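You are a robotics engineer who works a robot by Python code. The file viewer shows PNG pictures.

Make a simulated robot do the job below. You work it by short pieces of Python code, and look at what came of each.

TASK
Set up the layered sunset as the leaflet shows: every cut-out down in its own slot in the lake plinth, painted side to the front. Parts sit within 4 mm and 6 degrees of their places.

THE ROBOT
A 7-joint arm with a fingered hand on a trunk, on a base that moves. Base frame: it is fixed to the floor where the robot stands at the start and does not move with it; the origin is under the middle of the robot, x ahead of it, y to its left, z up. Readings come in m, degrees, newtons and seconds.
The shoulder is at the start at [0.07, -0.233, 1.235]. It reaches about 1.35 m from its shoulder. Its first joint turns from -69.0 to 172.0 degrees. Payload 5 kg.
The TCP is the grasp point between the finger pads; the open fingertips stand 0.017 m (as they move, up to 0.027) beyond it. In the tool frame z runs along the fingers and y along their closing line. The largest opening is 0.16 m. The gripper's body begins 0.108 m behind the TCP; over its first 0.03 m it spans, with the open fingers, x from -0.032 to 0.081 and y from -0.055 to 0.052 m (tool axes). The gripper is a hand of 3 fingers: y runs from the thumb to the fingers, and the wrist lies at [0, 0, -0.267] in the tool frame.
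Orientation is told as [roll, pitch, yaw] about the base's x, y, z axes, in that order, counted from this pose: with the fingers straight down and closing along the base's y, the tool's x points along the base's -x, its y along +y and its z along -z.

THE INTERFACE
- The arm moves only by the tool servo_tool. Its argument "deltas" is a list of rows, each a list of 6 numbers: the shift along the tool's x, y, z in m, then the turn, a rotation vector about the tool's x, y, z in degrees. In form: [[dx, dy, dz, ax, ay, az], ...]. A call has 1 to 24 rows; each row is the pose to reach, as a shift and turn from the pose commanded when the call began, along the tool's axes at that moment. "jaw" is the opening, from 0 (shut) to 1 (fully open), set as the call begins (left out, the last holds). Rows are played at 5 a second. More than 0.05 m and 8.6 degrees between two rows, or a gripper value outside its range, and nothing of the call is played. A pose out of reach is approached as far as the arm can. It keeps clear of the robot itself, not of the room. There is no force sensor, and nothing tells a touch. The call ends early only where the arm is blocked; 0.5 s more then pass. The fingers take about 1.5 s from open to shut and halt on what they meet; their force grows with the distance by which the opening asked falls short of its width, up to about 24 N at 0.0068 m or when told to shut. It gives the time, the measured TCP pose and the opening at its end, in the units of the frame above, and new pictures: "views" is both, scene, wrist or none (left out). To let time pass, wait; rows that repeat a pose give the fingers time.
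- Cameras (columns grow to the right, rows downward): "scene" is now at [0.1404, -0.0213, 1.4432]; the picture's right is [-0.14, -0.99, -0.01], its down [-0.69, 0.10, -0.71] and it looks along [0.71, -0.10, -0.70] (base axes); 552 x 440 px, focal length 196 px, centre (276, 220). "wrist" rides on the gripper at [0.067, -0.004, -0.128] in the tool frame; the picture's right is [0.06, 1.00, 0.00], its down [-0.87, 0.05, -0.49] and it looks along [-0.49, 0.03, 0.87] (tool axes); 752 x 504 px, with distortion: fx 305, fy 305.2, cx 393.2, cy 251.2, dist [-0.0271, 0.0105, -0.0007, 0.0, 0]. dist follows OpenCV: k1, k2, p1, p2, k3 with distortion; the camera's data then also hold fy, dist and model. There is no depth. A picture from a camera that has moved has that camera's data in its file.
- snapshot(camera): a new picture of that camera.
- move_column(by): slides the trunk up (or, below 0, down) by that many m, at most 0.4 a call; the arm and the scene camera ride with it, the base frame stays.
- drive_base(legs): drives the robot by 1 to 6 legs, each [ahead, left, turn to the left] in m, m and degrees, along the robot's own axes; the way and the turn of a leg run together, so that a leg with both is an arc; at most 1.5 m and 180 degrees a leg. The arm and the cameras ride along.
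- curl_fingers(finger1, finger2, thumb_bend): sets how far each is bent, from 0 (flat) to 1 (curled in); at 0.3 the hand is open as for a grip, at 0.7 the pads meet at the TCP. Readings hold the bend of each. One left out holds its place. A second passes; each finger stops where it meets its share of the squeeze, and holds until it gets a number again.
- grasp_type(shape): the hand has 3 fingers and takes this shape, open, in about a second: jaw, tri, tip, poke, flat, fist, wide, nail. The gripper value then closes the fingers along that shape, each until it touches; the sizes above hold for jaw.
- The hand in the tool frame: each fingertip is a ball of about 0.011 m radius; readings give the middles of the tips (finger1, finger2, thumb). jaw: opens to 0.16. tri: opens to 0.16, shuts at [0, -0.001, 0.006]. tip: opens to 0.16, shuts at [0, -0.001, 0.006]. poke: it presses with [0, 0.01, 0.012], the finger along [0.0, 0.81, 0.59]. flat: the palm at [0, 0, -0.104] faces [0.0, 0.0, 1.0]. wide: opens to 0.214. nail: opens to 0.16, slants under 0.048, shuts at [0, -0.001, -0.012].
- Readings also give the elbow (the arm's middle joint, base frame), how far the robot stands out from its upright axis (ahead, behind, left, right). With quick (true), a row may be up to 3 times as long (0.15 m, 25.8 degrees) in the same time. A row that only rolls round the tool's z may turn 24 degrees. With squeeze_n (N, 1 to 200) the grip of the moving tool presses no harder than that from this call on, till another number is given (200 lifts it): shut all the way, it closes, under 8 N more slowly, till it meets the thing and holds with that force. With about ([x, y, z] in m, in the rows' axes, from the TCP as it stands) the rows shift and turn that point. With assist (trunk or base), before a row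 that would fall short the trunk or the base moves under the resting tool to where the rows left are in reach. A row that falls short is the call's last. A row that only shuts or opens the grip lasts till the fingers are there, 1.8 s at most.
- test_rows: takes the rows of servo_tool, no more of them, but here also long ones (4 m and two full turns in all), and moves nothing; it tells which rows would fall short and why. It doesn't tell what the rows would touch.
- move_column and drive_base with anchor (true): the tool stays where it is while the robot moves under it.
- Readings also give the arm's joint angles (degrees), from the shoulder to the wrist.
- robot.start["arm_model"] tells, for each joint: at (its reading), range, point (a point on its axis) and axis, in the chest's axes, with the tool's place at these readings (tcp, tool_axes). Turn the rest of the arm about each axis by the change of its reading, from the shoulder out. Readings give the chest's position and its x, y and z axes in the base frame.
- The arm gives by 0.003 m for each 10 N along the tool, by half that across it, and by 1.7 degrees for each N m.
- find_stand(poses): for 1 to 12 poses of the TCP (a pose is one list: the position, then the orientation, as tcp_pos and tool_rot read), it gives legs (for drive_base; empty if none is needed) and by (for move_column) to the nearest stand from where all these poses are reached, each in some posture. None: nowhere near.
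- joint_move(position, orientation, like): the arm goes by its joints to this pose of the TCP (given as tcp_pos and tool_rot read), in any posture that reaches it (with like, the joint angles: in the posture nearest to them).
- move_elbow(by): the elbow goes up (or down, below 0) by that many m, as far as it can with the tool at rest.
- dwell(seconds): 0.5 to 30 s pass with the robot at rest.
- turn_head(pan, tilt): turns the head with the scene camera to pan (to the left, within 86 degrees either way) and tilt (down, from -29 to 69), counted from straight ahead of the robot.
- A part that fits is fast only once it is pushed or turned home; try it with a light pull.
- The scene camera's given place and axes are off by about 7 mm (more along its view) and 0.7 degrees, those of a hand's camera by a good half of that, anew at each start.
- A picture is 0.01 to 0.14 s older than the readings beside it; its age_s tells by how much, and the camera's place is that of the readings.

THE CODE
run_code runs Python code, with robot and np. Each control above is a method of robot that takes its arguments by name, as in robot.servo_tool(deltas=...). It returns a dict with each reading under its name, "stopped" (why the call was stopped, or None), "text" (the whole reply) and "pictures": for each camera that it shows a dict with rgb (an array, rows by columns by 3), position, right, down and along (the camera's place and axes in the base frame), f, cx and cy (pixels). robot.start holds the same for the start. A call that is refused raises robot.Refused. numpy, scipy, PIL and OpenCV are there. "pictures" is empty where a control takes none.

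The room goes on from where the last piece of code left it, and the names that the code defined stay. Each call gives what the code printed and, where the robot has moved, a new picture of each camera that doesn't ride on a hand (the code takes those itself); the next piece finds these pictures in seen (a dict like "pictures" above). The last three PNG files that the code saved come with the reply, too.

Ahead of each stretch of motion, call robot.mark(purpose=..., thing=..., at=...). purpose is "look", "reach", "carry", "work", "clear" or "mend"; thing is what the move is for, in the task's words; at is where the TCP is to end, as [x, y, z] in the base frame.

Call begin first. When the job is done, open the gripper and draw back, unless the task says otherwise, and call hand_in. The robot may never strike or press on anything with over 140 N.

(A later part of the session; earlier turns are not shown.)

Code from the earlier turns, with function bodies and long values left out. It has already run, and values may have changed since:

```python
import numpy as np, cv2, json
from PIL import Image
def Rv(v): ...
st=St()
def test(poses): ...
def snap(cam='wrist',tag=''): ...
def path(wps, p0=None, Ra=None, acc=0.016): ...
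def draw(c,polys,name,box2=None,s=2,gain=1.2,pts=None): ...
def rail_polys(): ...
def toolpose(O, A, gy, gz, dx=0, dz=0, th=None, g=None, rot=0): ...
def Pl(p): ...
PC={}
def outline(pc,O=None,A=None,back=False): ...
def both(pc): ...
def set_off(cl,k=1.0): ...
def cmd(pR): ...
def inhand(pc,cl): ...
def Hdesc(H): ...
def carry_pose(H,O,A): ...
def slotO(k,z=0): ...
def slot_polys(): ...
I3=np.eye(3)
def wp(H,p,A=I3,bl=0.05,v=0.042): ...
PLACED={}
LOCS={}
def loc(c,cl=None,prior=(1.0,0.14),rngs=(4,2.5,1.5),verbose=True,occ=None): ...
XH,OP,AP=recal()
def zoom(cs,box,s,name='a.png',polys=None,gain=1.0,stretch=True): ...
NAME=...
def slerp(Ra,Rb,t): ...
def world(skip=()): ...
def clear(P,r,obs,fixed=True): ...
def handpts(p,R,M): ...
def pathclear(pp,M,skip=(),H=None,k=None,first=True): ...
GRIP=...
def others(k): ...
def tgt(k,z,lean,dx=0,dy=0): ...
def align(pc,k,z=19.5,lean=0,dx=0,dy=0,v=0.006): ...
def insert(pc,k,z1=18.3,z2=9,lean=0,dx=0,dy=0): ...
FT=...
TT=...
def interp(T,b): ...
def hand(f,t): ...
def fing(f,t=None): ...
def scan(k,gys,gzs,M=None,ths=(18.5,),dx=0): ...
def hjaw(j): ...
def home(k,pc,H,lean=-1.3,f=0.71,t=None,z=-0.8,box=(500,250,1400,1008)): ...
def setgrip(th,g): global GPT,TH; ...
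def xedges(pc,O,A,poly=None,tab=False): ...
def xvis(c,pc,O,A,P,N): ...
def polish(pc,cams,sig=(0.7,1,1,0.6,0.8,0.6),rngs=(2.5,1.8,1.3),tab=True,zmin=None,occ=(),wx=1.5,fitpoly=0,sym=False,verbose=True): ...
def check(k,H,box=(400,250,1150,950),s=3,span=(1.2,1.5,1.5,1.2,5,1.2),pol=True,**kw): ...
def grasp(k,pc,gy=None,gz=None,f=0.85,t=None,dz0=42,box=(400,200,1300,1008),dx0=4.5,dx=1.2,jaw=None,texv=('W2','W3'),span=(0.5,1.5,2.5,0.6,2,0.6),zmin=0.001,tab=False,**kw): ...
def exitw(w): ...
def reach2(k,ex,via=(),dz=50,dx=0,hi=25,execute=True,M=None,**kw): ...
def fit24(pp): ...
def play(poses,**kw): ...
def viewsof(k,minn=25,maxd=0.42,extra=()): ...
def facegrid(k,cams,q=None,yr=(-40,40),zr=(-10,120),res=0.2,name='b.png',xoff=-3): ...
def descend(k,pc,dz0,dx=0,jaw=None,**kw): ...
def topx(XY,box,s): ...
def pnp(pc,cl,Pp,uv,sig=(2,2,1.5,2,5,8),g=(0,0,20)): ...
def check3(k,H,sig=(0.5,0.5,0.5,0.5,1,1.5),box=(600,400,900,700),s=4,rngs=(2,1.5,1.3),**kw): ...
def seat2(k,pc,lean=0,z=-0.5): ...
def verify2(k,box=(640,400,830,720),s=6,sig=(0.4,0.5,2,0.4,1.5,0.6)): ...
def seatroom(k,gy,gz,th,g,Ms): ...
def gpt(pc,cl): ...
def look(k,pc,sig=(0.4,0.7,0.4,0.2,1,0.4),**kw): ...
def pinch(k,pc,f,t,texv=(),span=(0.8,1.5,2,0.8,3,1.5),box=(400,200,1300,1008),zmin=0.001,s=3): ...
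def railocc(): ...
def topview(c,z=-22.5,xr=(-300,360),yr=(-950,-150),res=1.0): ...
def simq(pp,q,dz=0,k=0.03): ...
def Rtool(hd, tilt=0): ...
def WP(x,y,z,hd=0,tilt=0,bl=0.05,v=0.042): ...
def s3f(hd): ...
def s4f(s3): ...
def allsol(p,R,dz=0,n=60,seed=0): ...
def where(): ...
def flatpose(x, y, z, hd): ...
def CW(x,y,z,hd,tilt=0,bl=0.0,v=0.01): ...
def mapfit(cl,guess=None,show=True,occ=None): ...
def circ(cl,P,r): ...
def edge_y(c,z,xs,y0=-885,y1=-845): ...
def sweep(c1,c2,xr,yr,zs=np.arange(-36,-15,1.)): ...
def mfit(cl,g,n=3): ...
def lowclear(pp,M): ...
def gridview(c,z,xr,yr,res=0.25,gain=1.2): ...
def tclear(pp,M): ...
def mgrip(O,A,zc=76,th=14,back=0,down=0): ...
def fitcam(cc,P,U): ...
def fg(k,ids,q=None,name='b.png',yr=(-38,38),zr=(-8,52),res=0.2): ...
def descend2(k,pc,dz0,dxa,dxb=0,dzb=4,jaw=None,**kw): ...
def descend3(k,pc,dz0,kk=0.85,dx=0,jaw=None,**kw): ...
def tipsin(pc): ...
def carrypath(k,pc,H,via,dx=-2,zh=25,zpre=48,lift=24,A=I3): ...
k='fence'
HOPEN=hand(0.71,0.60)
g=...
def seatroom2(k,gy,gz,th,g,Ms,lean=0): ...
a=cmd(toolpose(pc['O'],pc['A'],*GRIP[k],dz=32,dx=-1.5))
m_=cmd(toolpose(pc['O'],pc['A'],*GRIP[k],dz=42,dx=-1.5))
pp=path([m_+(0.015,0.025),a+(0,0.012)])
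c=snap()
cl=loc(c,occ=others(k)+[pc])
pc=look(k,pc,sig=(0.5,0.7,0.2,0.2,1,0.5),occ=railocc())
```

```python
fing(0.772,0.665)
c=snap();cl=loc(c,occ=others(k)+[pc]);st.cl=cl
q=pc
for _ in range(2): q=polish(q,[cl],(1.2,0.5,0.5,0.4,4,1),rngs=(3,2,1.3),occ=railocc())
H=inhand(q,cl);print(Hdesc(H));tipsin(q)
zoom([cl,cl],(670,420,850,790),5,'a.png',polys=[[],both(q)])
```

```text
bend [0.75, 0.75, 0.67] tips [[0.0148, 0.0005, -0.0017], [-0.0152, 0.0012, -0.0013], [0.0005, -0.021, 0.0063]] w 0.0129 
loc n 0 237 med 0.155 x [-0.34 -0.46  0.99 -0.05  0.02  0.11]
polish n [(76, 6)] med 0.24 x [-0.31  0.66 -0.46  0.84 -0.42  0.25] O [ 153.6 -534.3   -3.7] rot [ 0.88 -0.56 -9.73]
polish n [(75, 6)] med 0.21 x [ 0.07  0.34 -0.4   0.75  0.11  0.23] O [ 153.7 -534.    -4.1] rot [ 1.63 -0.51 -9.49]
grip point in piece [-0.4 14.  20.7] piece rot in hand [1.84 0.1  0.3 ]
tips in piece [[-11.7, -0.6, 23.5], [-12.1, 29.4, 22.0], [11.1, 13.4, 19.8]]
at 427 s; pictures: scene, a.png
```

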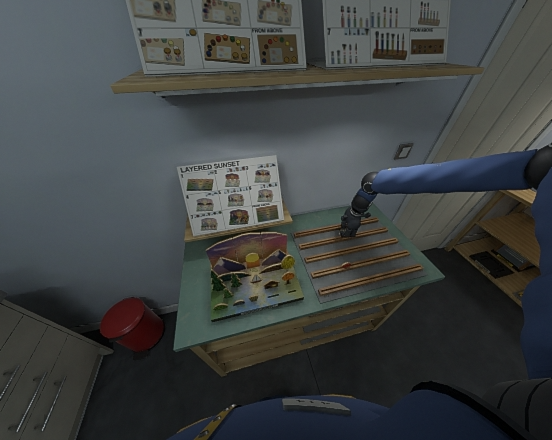

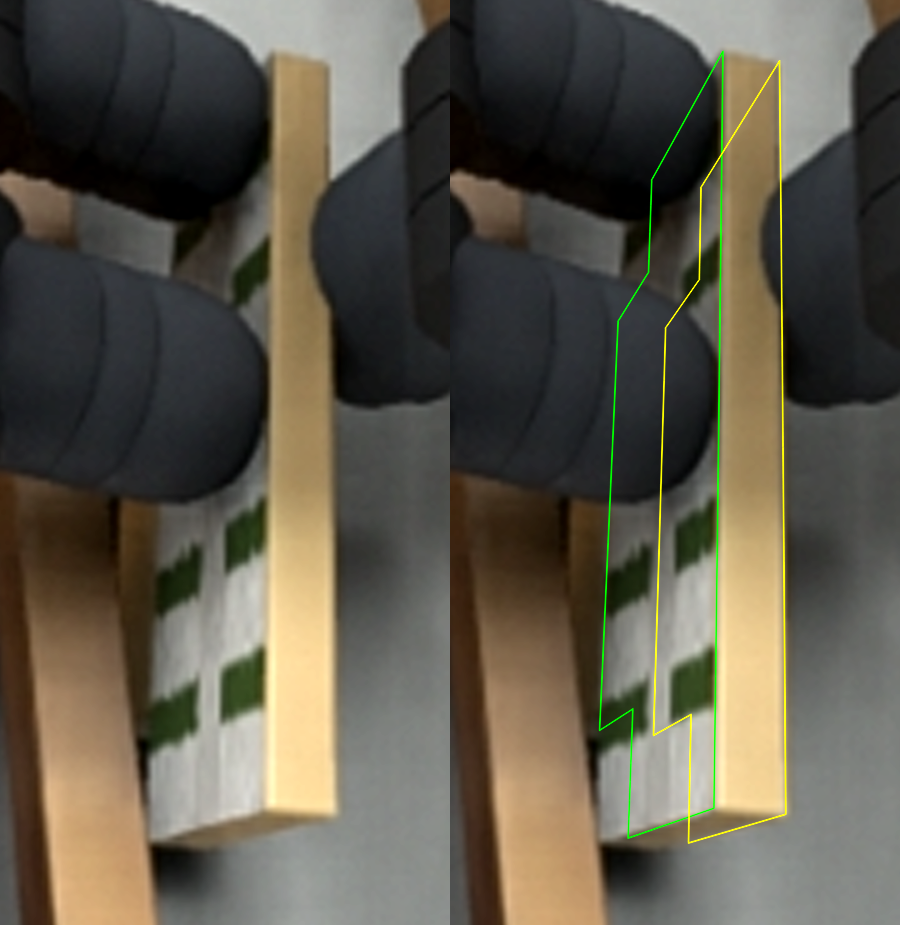

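```python
Pp=[(-3,36,28.2),(3,36,28.2),(-3,-36,28.2),(3,-36,28.2),(-3,-36,0)]
XY=[(272,52),(330,62),(265,807),(338,815),(148,840)]
q=pnp(pc,cl,Pp,topx(XY,(670,420),5),sig=(2,1,1,1,12,2))
q=polish(q,[cl],(0.6,0.4,0.4,0.3,2,0.7),rngs=(2,1.3),occ=railocc())
H=inhand(q,cl);print(Hdesc(H));tipsin(q);pc=q
zoom([cl,cl],(670,420,850,790),5,'a.png',polys=[[],both(q)])
print(np.round((outline(q)*1000)[4:8],1))
HSHUT=hand(0.75,0.66)
A0=Rv([0,-1,0])
for lean in (0,-1.5): print(['%.1f %s'%clear(*handpts(*carry_pose(H,*tgt(k,z,lean)),M),world((k,))) for z in (19,0) for M in (HSHUT,hand(0.725,0.635))])
w=[(st.p+AP@np.array([4,0,26])/1000,st.R,0.006,0.008),wp(H,(120,-515,62),slerp(pc['A'],I3,0.2),bl=0.04),wp(H,(-110,-340,72),I3,bl=0.07),wp(H,(-140,-190,55),I3,bl=0.04),wp(H,slotO(k)*1000+[-12,-5,46],A0,bl=0.025,v=0.035),wp(H,slotO(k)*1000+[-2,0,25],A0,v=0.015)]
pp=path(w);print(len(pp));pathclear(pp,HSHUT,H=H,k=k);print(test(fit24(pp))[:30])
```

```text
pnp [-1.36  0.1  -0.06  0.42  5.76  0.24] res [-0.4  0.4  0.4 -0.3 -0.3 -0.   0.4  0.1 -0.1 -0.2] O [ 150.5 -534.2   -3.2] rot [ 1.    5.64 -9.73]
polish n [(65, 6)] med 0.11 x [-0.46 -0.2   0.3   0.    0.52 -0.06] O [ 150.  -534.3   -2.9] rot [ 1.04  6.15 -9.79]
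grip point in piece [ 0.8 14.6 19.9] piece rot in hand [0.68 6.69 0.01]
tips in piece [[-10.6, -0.2, 21.2], [-11.1, 29.8, 20.2], [12.3, 14.1, 20.3]]
[[ 143.  -557.5   -2.8]
 [ 141.4 -557.1  -17.3]
 [ 149.6 -509.8  -16.9]
 [ 151.2 -510.2   -2.3]]
['13.1 cabin', '9.3 cabin', '8.2 cabin', '4.7 plinth']
['14.5 cabin', '10.7 cabin', '9.5 plinth', '4.4 plinth']
21
hand  0:13rail2 1:21rail2 19:23cabin 20:17cabin
piece 0:1table 1:3rail2 2:5rail2 3:9rail2 4:24rail2 9:19bushR 10:22bushR 19:16plinth 20:6plinth
every row is in reach
fingerti
at 427 s; pictures: scene, a.png
```

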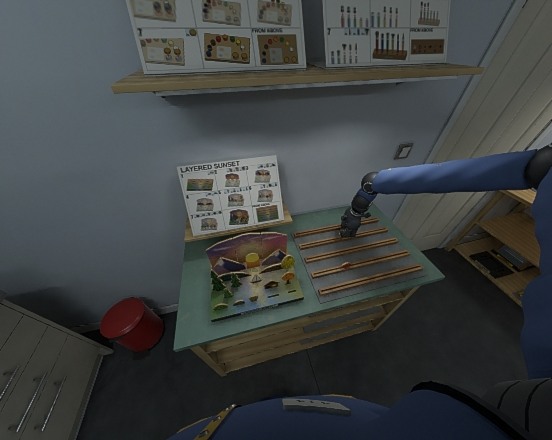

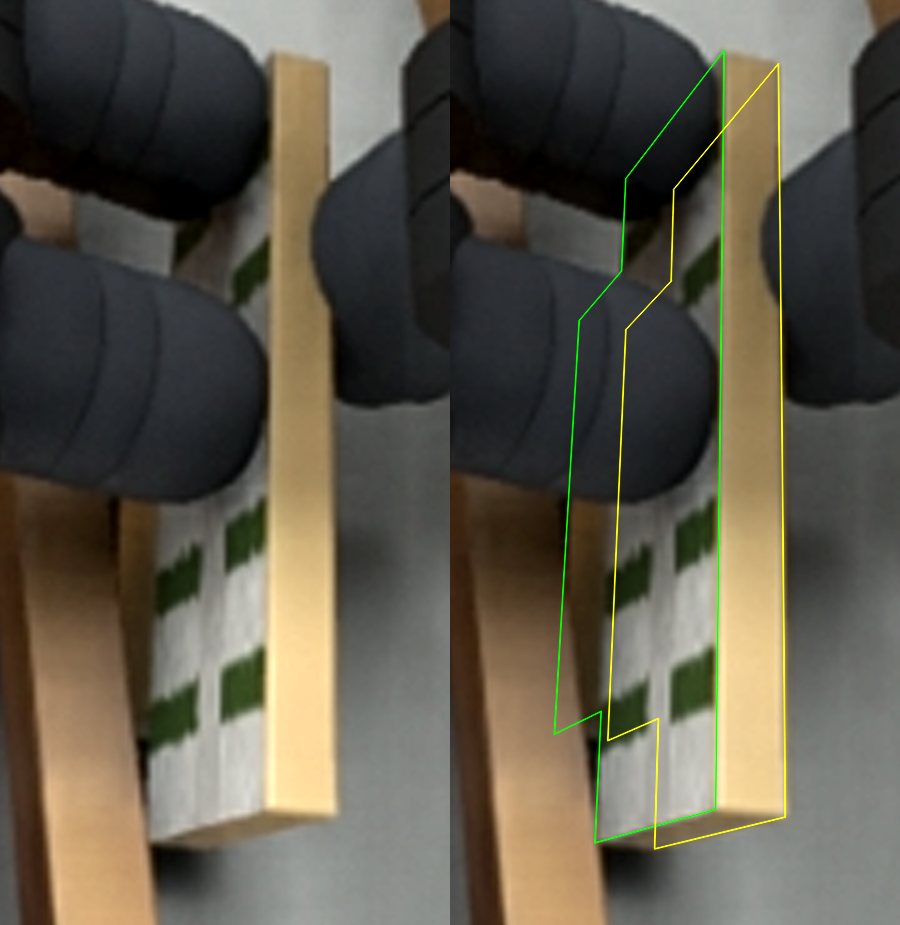

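```python
robot.mark(purpose='carry',thing=NAME[k],at=[float(x) for x in carry_pose(H,slotO(k),I3)[0]])
play(pp);print(st.last['bend'],st.last['fingertips'])
q,q2=check3(k,H,box=(640,420,850,790),s=5,sig=(1,0.5,0.5,0.6,5,1),rngs=(3,3,2,1.5,1.3))
draw(st.cl,slot_polys(),'b.png',s=2,pts=st.cl['mpts'])
```

```text
t 431.9 p [0.5102 0.1434 0.9194] err mm [-0.1  2.  -3.6] deg [-0.2   0.06 -0.05] w 0.0126
[0.75, 0.75, 0.66] [[0.0153, -0.0004, -0.0011], [-0.0153, 0.0, -0.0012], [0.0003, -0.0223, 0.0061]]
loc n 13 0 med 0.084 x [ 0.07  0.3  -0.02 -0.01 -0.01  0.03]
by grip O [-101.9  -64.8   20.8] rot [-0.18 -0.87 -0.07]
tab corner errors [-1.6  1.2  4.8] [-1.7  1.1  4.9]
polish n [(91, 6)] med 0.16 x [ 0.74  0.3   0.39  0.2  -0.36 -0.02] O [-101.1  -64.5   21.2] rot [ 0.01 -1.23 -0.08]
grip point in piece [ 0.2 14.3 19.4] piece rot in hand [ 0.88  6.33 -0.02]
tab corner errors [-0.8  1.5  5.3] [-0.8  1.5  5.2]
at 432 s; pictures: scene, a.png, b.png
```

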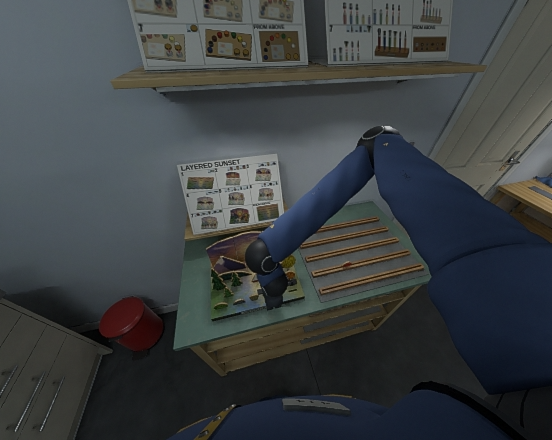

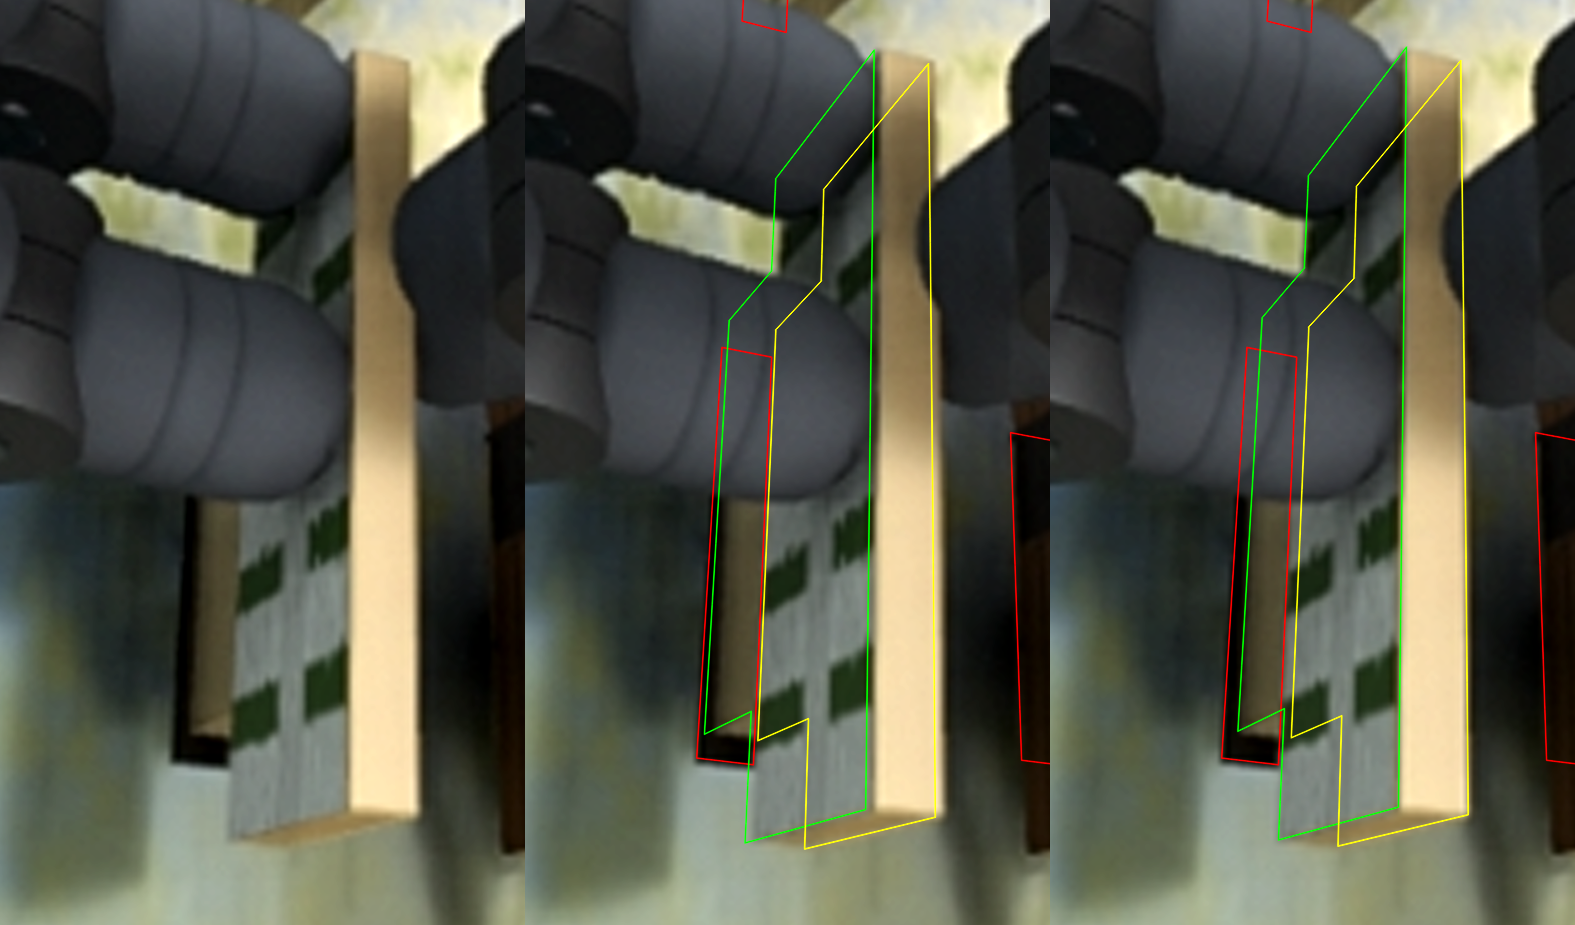

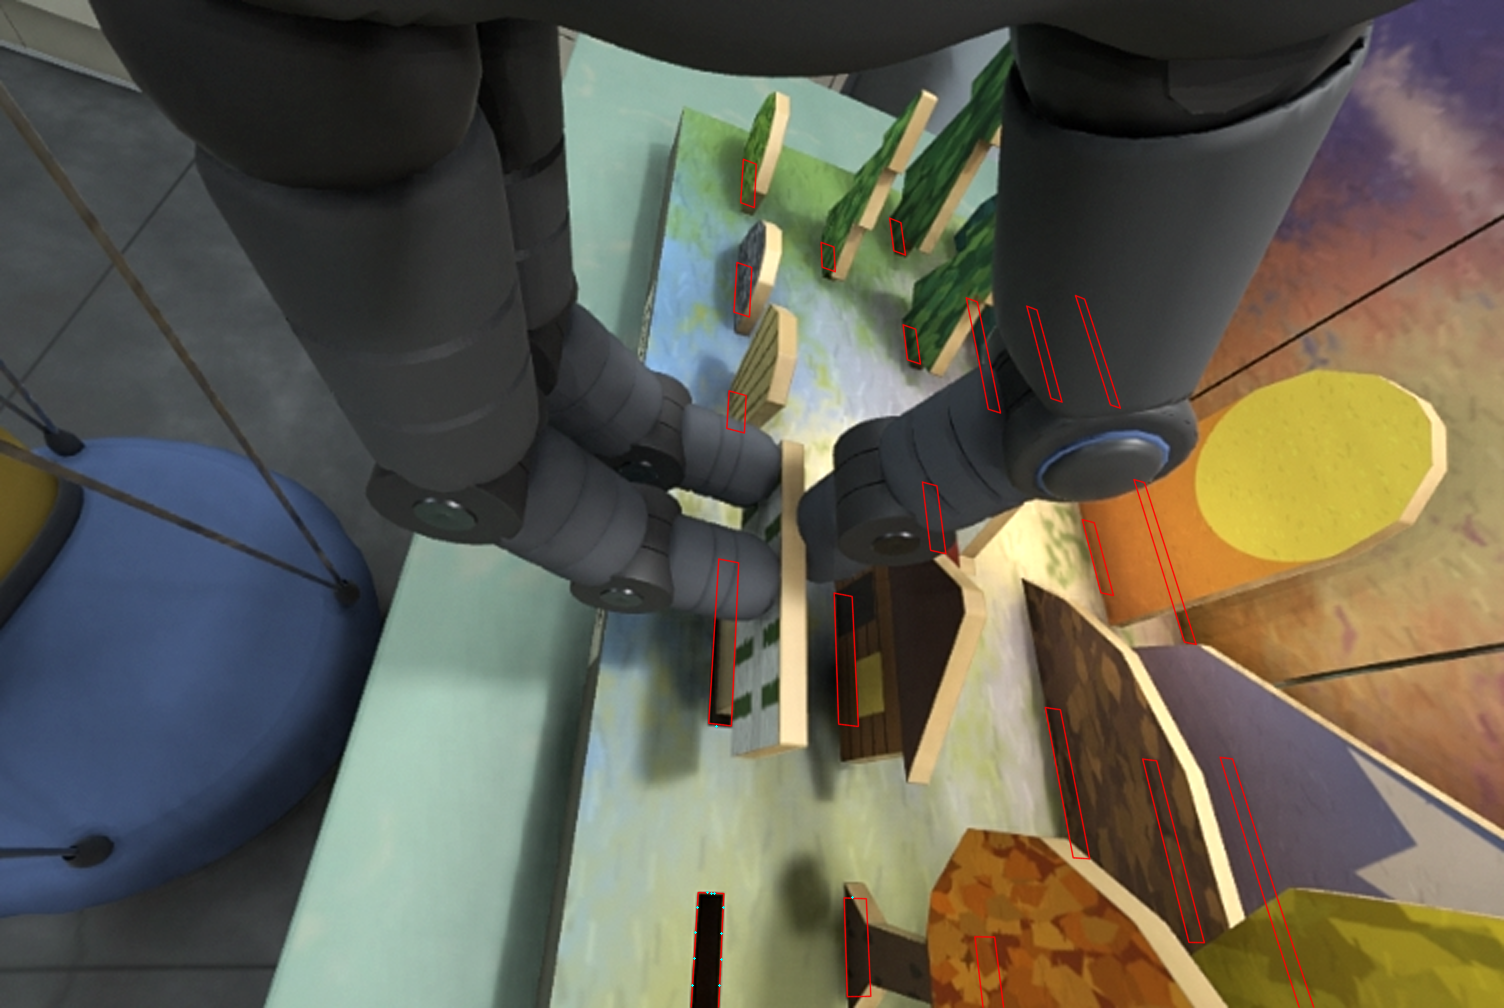

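```python
pc=q2;H=inhand(pc,st.cl)
align(pc,k,z=18.8,lean=-0.8,dx=-0.2)
q,q2=check3(k,H,box=(640,420,850,790),s=5,sig=(0.3,0.3,0.3,0.3,1,0.5))
```

```text
t 432.6 p [0.5105 0.1416 0.9176] err mm [-0.9  1.6 -3.1] deg [ 0.2   0.17 -0.14] w 0.0126
loc n 13 0 med 0.19 x [-0.29  0.23 -0.46 -0.01 -0.01 -0.  ]
by grip O [-100.7  -65.4   21. ] rot [ 0.22 -0.7  -0.04]
tab corner errors [-0.5  0.6  5.1] [-0.5  0.6  5. ]
polish n [(91, 6)] med 0.16 x [ 0.01  0.03  0.04  0.1  -0.05  0.05] O [-100.7  -65.4   21.1] rot [ 0.32 -0.75  0.01]
grip point in piece [ 0.2 14.3 19.4] piece rot in hand [0.98 6.28 0.02]
tab corner errors [-0.5  0.7  5.2] [-0.4  0.7  4.9]
at 433 s; pictures: scene, a.png
```

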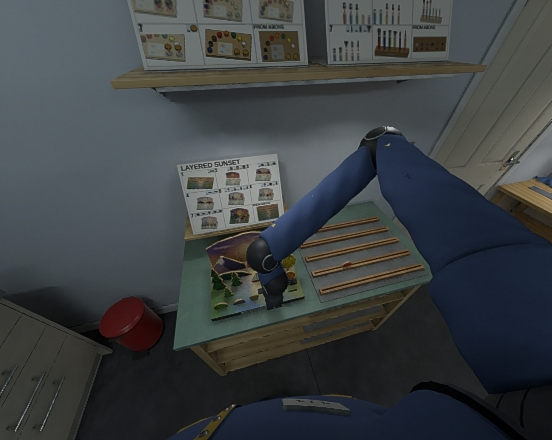

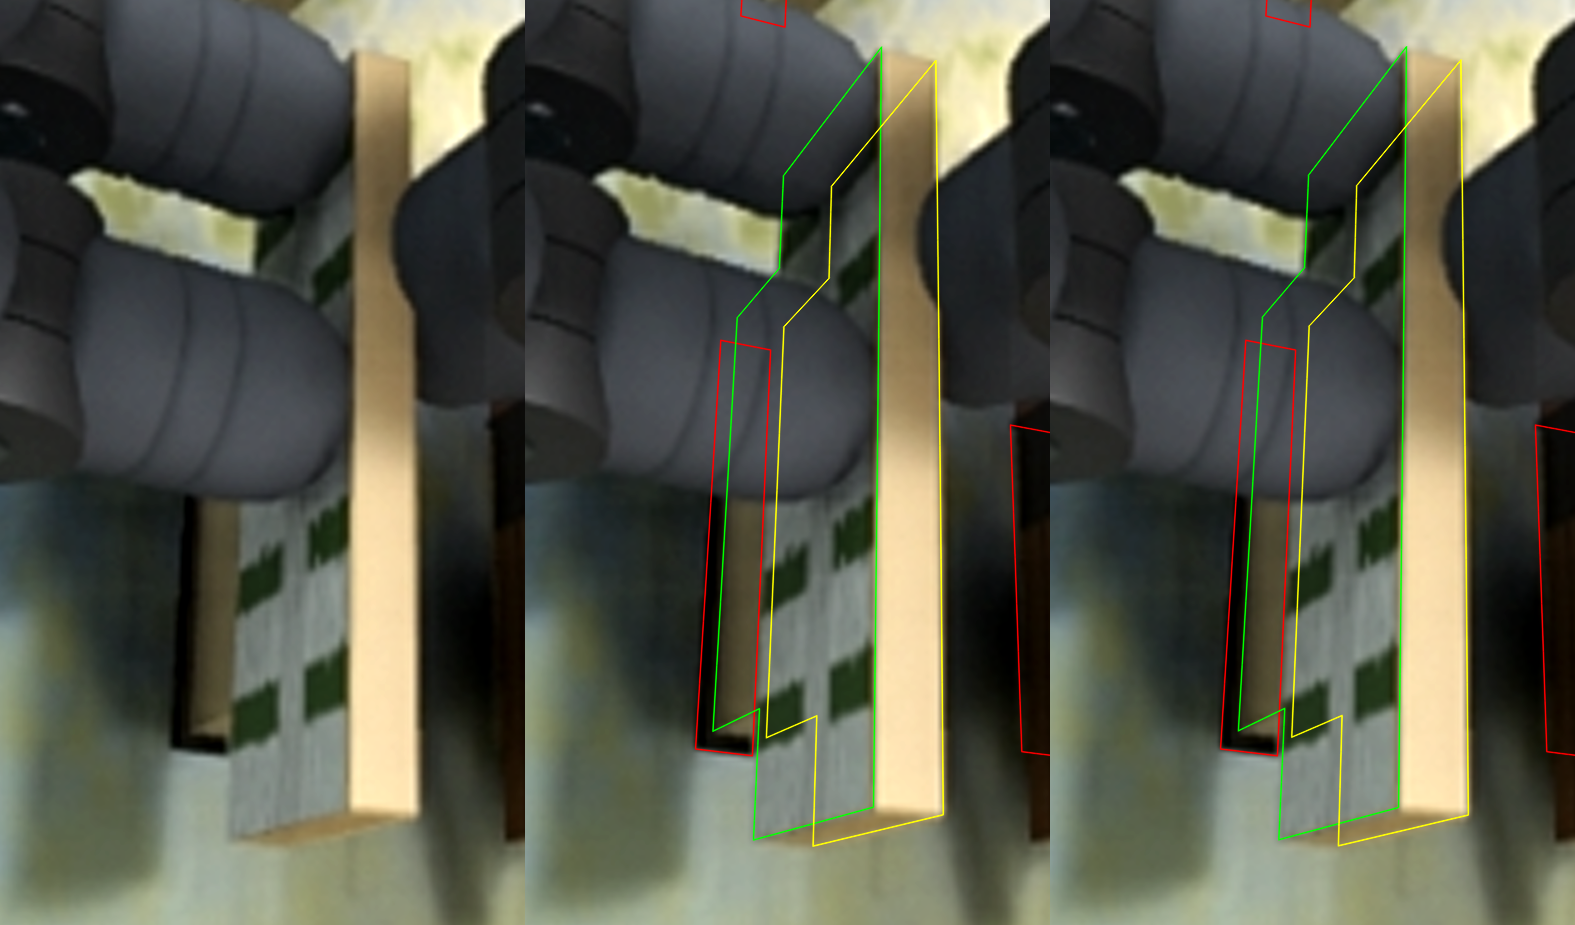

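```python
pc=q2;H=inhand(pc,st.cl)
insert(pc,k,z1=18.3,z2=9.5,lean=-0.7,dx=-0.1,dy=0.1)
q,q2=check3(k,H,box=(640,420,850,790),s=5,sig=(0.5,0.5,0.5,0.5,1.5,0.7),zmin=0.0005)
```

```text
t 433.7 p [0.5118 0.1413 0.9062] err mm [-0.1  1.6 -2.8] deg [ 0.44  0.04 -0.03] w 0.0126
loc n 12 0 med 0.093 x [-0.26 -0.78 -0.24  0.05 -0.02  0.01]
by grip O [-99.6 -66.2   8.1] rot [ 0.38 -0.76 -0.05]
tab corner errors [ 0.6 -0.1 -7.8] [ 0.5 -0.1 -8.1]
polish n [(70, 6)] med 0.13 x [-0.14 -0.04  0.04  0.01  0.34 -0.02] O [-99.8 -66.2   8.1] rot [ 0.39 -0.42 -0.07]
grip point in piece [ 0.3 14.4 19.4] piece rot in hand [ 0.98  6.62 -0.  ]
tab corner errors [ 0.4 -0.1 -7.7] [ 0.3 -0.1 -8. ]
at 434 s; pictures: scene, a.png
```

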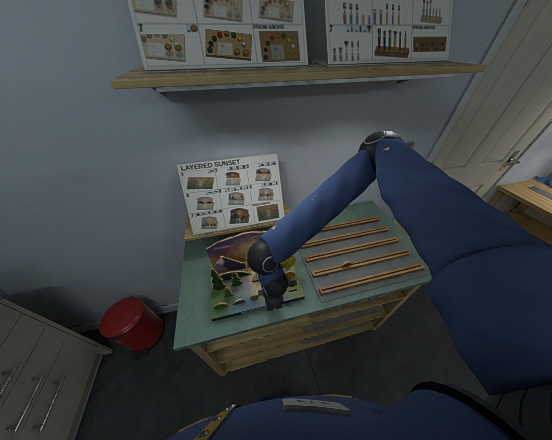

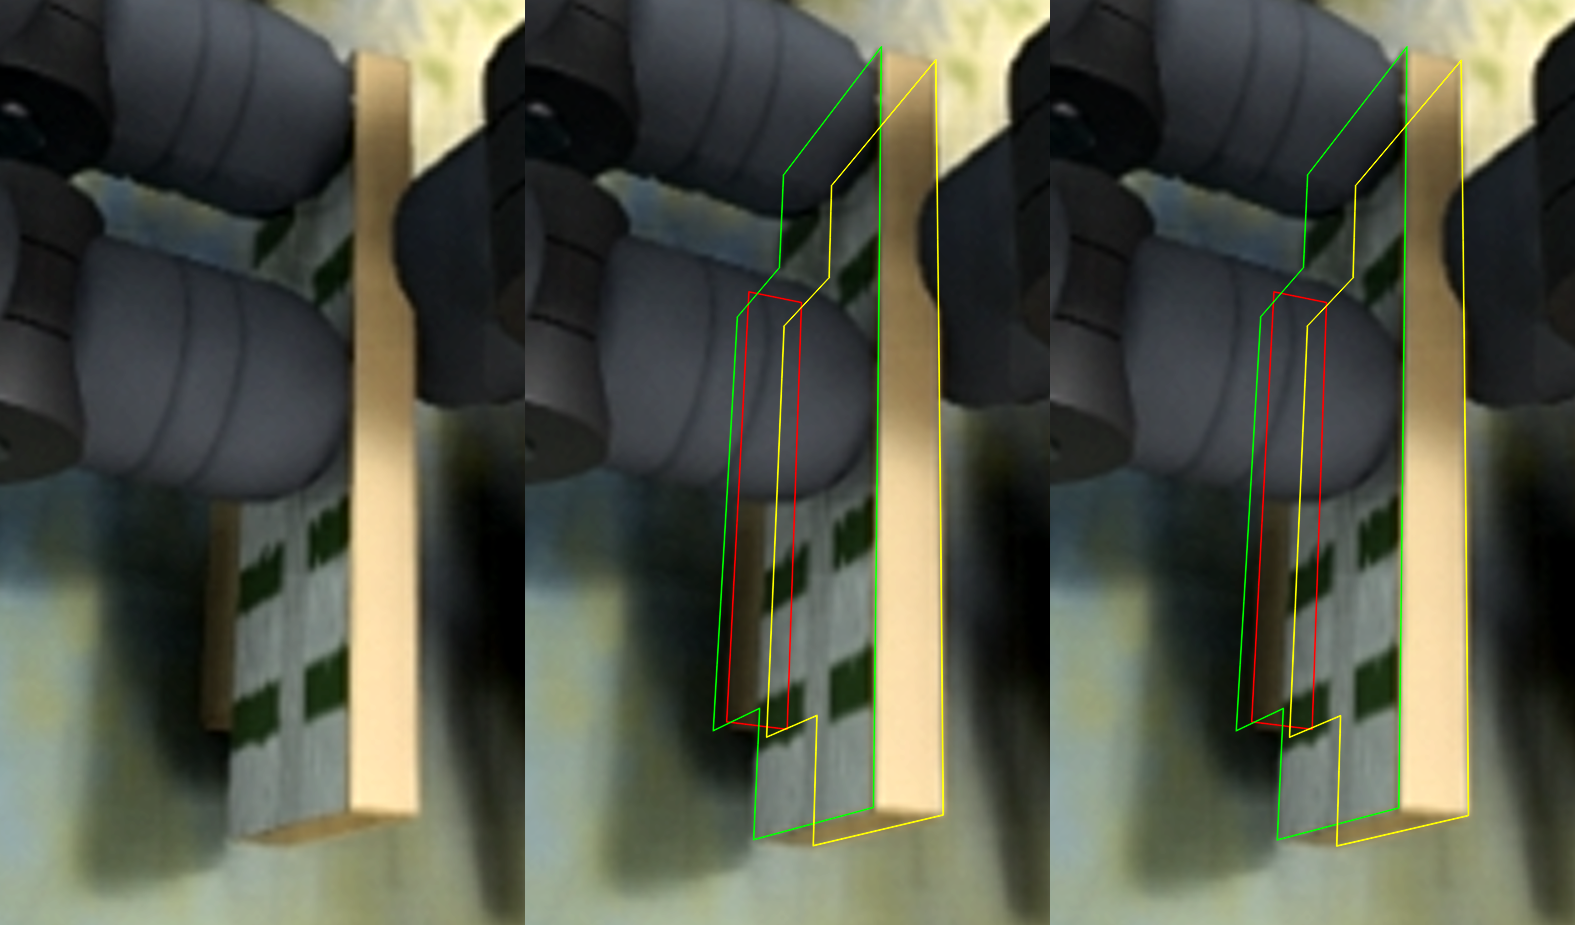

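```python
pc=q2;H=inhand(pc,st.cl)
seat2(k,pc,lean=-0.3,z=-0.6)
fing(0.725,0.625)
qq=verify2(k,box=(640,420,850,790),s=5)
cams=[LOCS[i] for i in sorted(LOCS)[-4:]]
qm=dict(PLACED['maple']);qm.pop('k',None)
for lean in (0,-1.5,-3):
    m_=polish(dict(qm,A=Rv([0,lean,0])),cams,(0.5,0.6,1,0.6,1.5,0.6),rngs=(3,2,1.3),tab=False,zmin=0.0005)
draw(st.cl,both(m_),'b.png',(760,760,1300,1008),s=6)
```

```text
t 434.6 p [0.5116 0.142  0.8999] err mm [-0.2  2.1 -0.3] deg [ 0.4   0.21 -0.2 ] w 0.0126
bend [0.72, 0.72, 0.62] tips [[0.0147, 0.0058, 0.0042], [-0.0149, 0.0063, 0.0036], [-0.001, -0.0282, 0.0051]] w 0.0229 
loc n 9 0 med 0.252 x [ 0.42 -0.    0.36 -0.01  0.02  0.02]
polish n [(69, 6)] med 0.15 x [-0.01  0.13 -0.43 -0.04  0.51 -0.75] O [-100.   -65.9   -0.4] rot [-0.04  0.51 -0.75]
rel slot [-0.   0.1 -0.4]
room (np.float64(4.855791386823473), 'plinth')
polish n [(54, 6), (43, 7), (61, 6), (48, 6)] med 0.28 x [-0.06 -0.14  0.03 -0.17 -0.12  0.27] O [ -60.1 -140.1    0. ] rot [-0.17 -0.12  0.27]
polish n [(47, 6), (55, 6), (62, 6), (50, 7)] med 0.27 x [-0.   -0.14  0.08 -0.18  0.8  -0.46] O [ -60.  -140.1    0.1] rot [-0.18 -0.7  -0.46]
polish n [(29, 7), (40, 7), (39, 6), (23, 7)] med 0.3 x [ 0.96 -0.16 -1.09 -0.24 -0.26  0.27] O [ -59.  -140.2   -1. ] rot [-0.25 -3.26  0.26]
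at 436 s; pictures: scene, a.png, b.png
```

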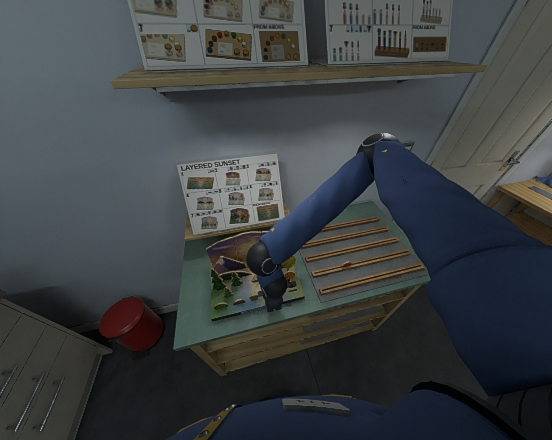

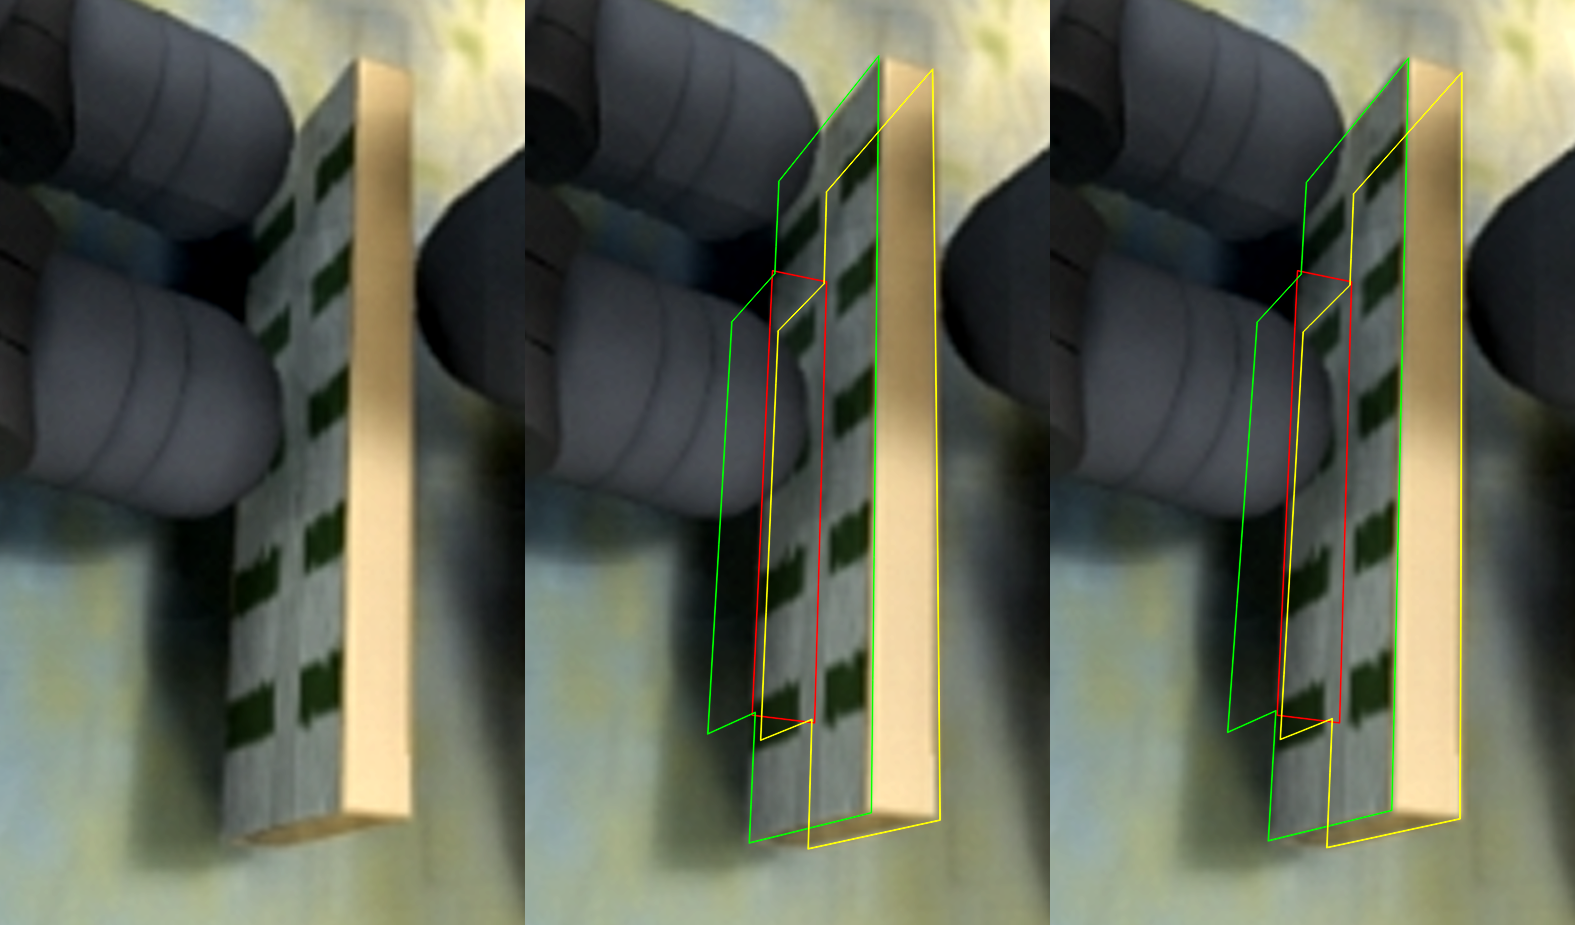

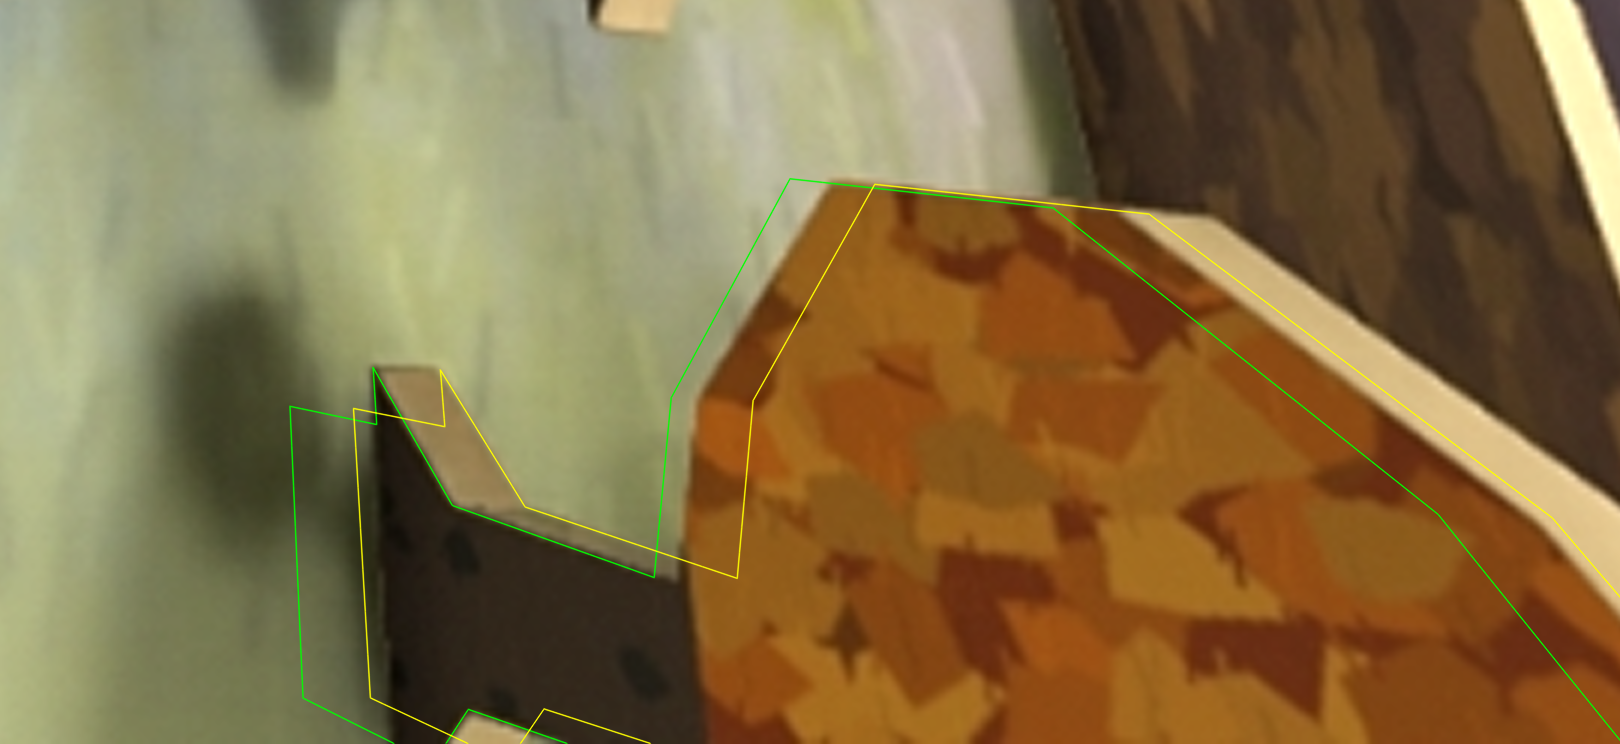

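```python
PLACED['maple']=dict(PC['maple'],O=slotO('maple'),A=I3)
k='bushR';PC[k].pop('k',None)
def gfor(f,t): F=np.array(interp(FT,f)[0]);T=np.array(interp(TT,t)[0]);return (F+T)/2,np.degrees(np.arctan2(T[1]-F[1],F[0]-T[0])),np.linalg.norm(F-T)
for f,t in ((0.765,0.635),(0.78,0.625),(0.79,0.615)):
    g,eq,d=gfor(f,t);print(f,t,np.round(g,1),round(eq),round(d,1))
    for th in (22,26,30):
        gz=21
        a=toolpose(PC[k]['O'],PC[k]['A'],0,gz,th=th,g=np.array([0,*g])/1000)
        op=[(f-0.02,t-0.04),(f-0.03,t-0.03)]
        print('   ',th,'seat',seatroom2(k,0,gz,th,g,[hand(f,t),hand(f-0.02,t-0.015)]),'pick',['%.1f %s'%clear(*handpts(*a,hand(*o)),world((k,))) for o in op],'tips',[np.round(PC[k]['A'].T@(Pl(a[0]+a[1]@np.array([0,*t_])/1000)-PC[k]['O']*1000),1)[[0,2]].tolist() for t_ in (interp(FT,f)[0],interp(TT,t)[0],interp(FT,f-0.03)[0],interp(TT,t-0.03)[0])])
Image.fromarray(fg(k,(49,62,68,89,91))).save('b.png')
```

```text
0.765 0.635 [-14.    0.9] 22 24.2
    22 seat ['3.3 maple', '2.2 maple'] pick ['3.6 rail4', '1.8 rail4'] tips [[-12.1, 21.0], [12.1, 21.0], [-16.0, 14.3], [17.6, 23.2]]
    26 seat ['8.1 maple', '4.9 plinth'] pick ['2.6 rail4', '0.6 rail4'] tips [[-12.1, 20.1], [12.1, 21.9], [-15.5, 13.2], [17.4, 24.4]]
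    30 seat ['6.8 plinth', '3.5 plinth'] pick ['1.6 rail4', '-0.6 rail4'] tips [[-12.0, 19.3], [12.0, 22.7], [-14.9, 12.1], [17.1, 25.6]]
0.78 0.625 [-16.5  -0.4] 28 24.6
    22 seat ['4.3 maple', '3.2 maple'] pick ['4.8 rail4', '2.7 rail4'] tips [[-12.2, 22.3], [12.2, 19.7], [-15.5, 15.4], [17.5, 21.8]]
    26 seat ['9.0 maple', '5.9 plinth'] pick ['3.8 rail4', '1.6 rail4'] tips [[-12.3, 21.5], [12.3, 20.5], [-15.0, 14.3], [17.4, 23.0]]
    30 seat ['7.1 plinth', '3.9 plinth'] pick ['2.8 rail4', '0.5 rail4'] tips [[-12.3, 20.6], [12.3, 21.4], [-14.5, 13.3], [17.3, 24.2]]
0.79 0.615 [-18.4  -1.3] 32 25.5
    22 seat ['5.0 maple', '3.9 maple'] pick ['5.7 rail4', '3.6 rail4'] tips [[-12.6, 23.1], [12.6, 18.9], [-15.8, 16.2], [17.8, 21.0]]
    26 seat ['9.6 plinth', '6.3 plinth'] pick ['4.6 rail4', '2.4 rail4'] tips [[-12.7, 22.3], [12.7, 19.7], [-15.5, 15.1], [17.8, 22.2]]
    30 seat ['7.3 plinth', '4.2 plinth'] pick ['3.6 rail4', '1.3 rail4'] tips [[-12.8, 21.4], [12.8, 20.6], [-15.0, 14.0], [17.7, 23.5]]
at 436 s; pictures: b.png
```

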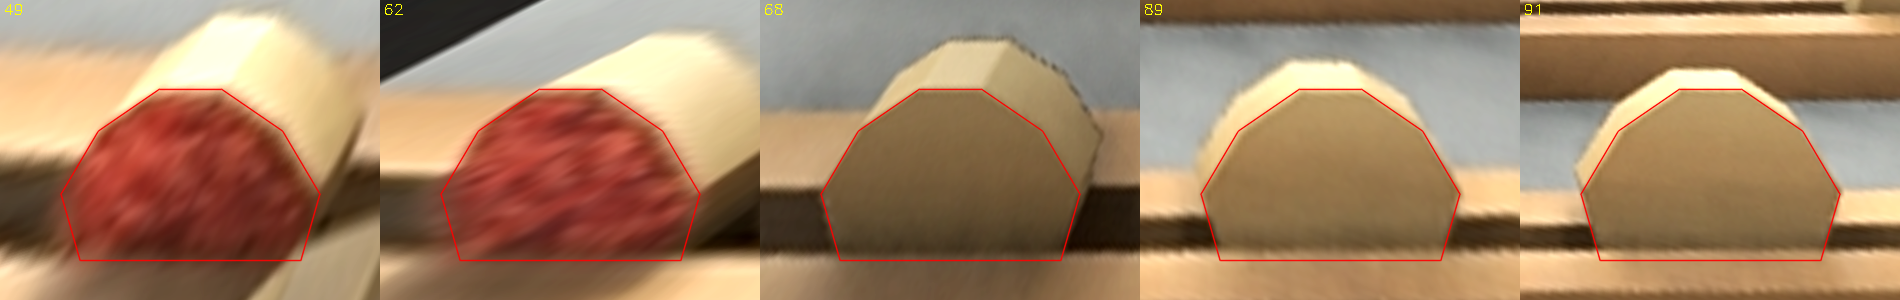

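```python
setgrip(26,(-16.5,-0.4));GRIP[k]=(0,22)
HOPEN=hand(0.72,0.62)
ex=[(-1,0,32,0.01,0.012),(-25,-25,52,0.025,0.03)]
pp=reach2(k,ex,via=[(-130,-240,88,0.7)],dz=42,dx=-3,hi=15,execute=False)
```

```text
hand  0:2fence 1:3fence 2:11fence 3:23cabin 13:16bushR
14 every row is in reach
fingertips at the
at 436 s; pictures: scene
```

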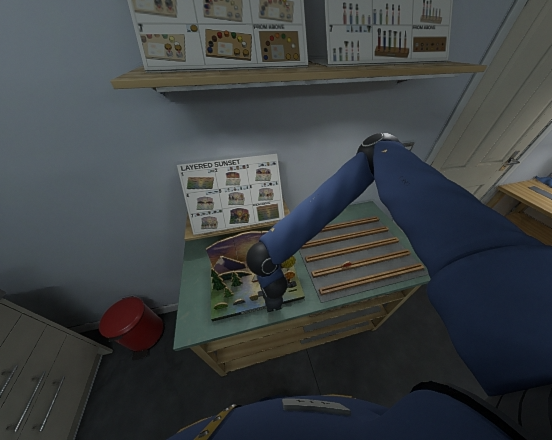

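```python
pp=reach2(k,ex,via=[(-130,-240,88,0.7)],dz=42,dx=-3,hi=15,execute=True)
fing(0.752,0.57)
c=snap();cl=loc(c,occ=others(k)+[PC[k]]);st.cl=cl;print(st.last['fingertips'])
pc=polish(dict(PC[k]),[cl],(0.5,0.8,0.3,0.3,1,0.5),zmin=0.001,tab=False);st.pre=(cl,pc);tipsin(pc)
draw(cl,rail_polys()+both(pc),'a.png',(450,350,1050,850),s=4)
```

```text
hand  0:2fence 1:3fence 2:11fence 3:23cabin 13:16bushR
14 
t 439.2 p [ 0.5973 -0.2253  0.9318] err mm [-2.8  2.3  0. ] deg [ 0.3   0.28 -0.  ] w 0.0226
bend [0.75, 0.75, 0.56] tips [[0.0144, 0.0005, -0.0007], [-0.0153, 0.0, -0.0013], [-0.0006, -0.0394, 0.0054]] w 0.0277 
loc n 8 321 med 0.108 x [-0.44  1.58  0.71 -0.12 -0.07  0.04]
[[0.0144, 0.0005, -0.0007], [-0.0153, 0.0, -0.0013], [-0.0006, -0.0394, 0.0054]]
polish n [(18, 3)] med 0.12 x [ 0.07 -0.07  0.08  0.04 -0.2  -0.03] O [ -42.6 -427.7   -3.3] rot [ 0.04 -0.45  0.47]
tips in piece [[-20.4, -11.0, 56.9], [-20.2, 18.7, 57.8], [18.2, 3.9, 68.7]]
at 440 s; pictures: scene, a.png
```

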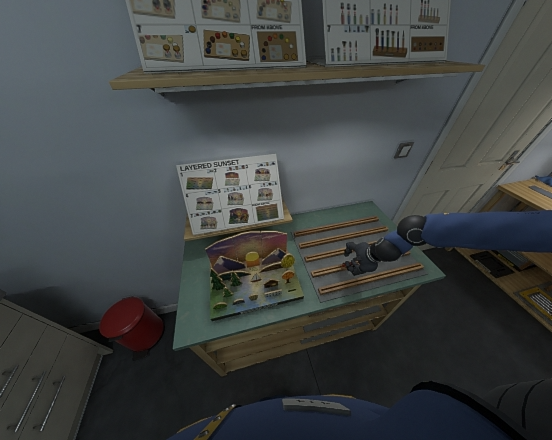

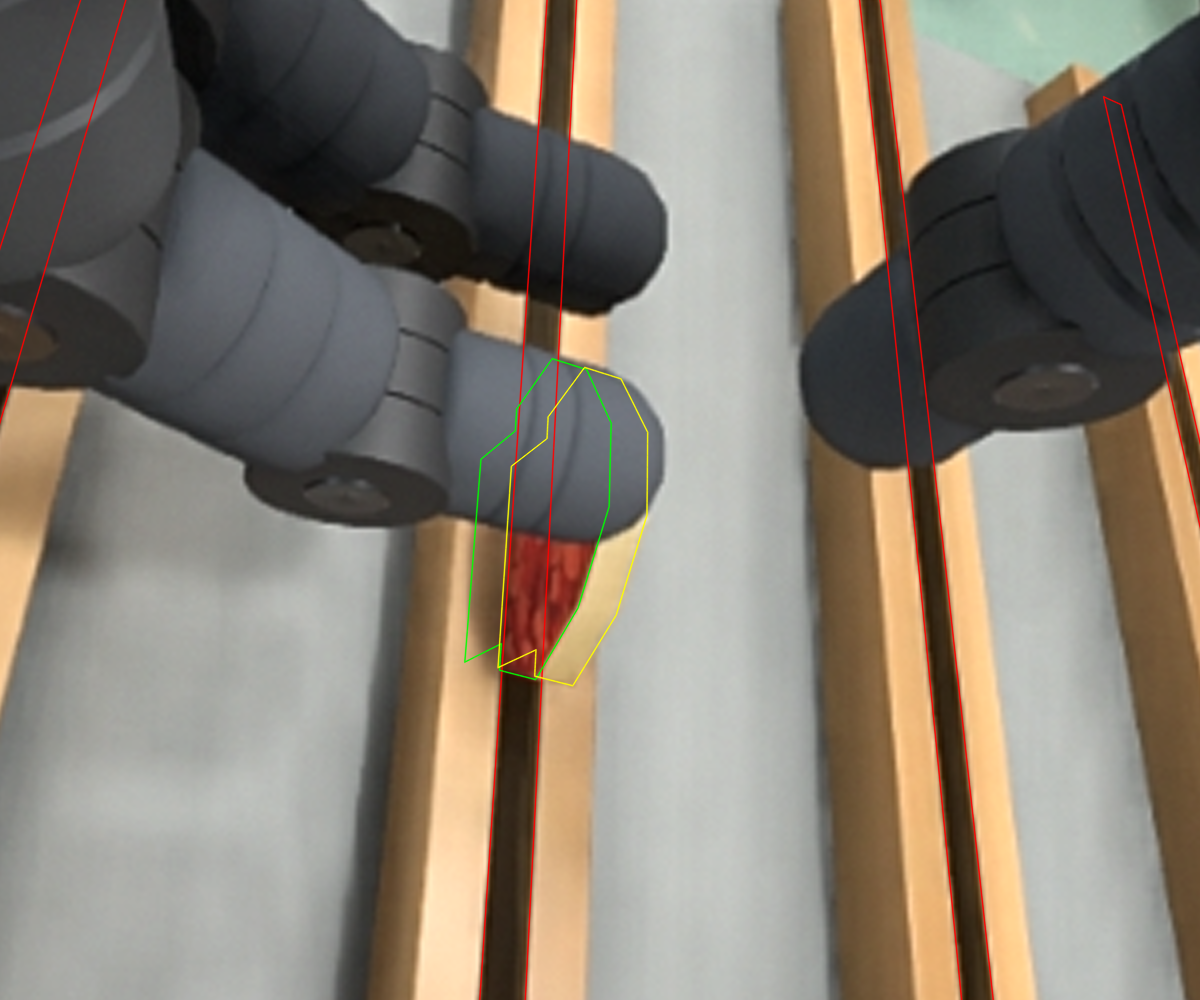

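```python
descend2(k,pc,32,-3.2,-0.8,dzb=4)
pc=look(k,pc);tipsin(pc)
draw(st.cl,both(pc),'a.png',(500,350,1100,850),s=4)
```

```text
offset mm [ 2.1 -2.6 -0.1] deg [-0.17 -0.16  0.05]
t 441.6 p [ 0.603  -0.229   0.8879] err mm [-1.6  1.  -1.8] deg [ 0.27  0.11 -0.03] w 0.0281
loc n 0 314 med 0.113 x [ 0.7  -0.31  1.26 -0.   -0.01  0.06]
polish n [(35, 10)] med 0.19 x [ 0.32  0.35 -0.14 -0.01 -0.08  0.06] O [ -42.3 -427.3   -3.4] rot [ 0.02 -0.53  0.53]
grip point in piece [-0.4 -1.1 20.4] piece rot in hand [-0.12 -0.01  0.11]
tips in piece [[-15.8, -15.5, 13.2], [-15.6, 14.2, 14.0], [22.9, -1.7, 26.0]]
at 442 s; pictures: scene, a.png
```

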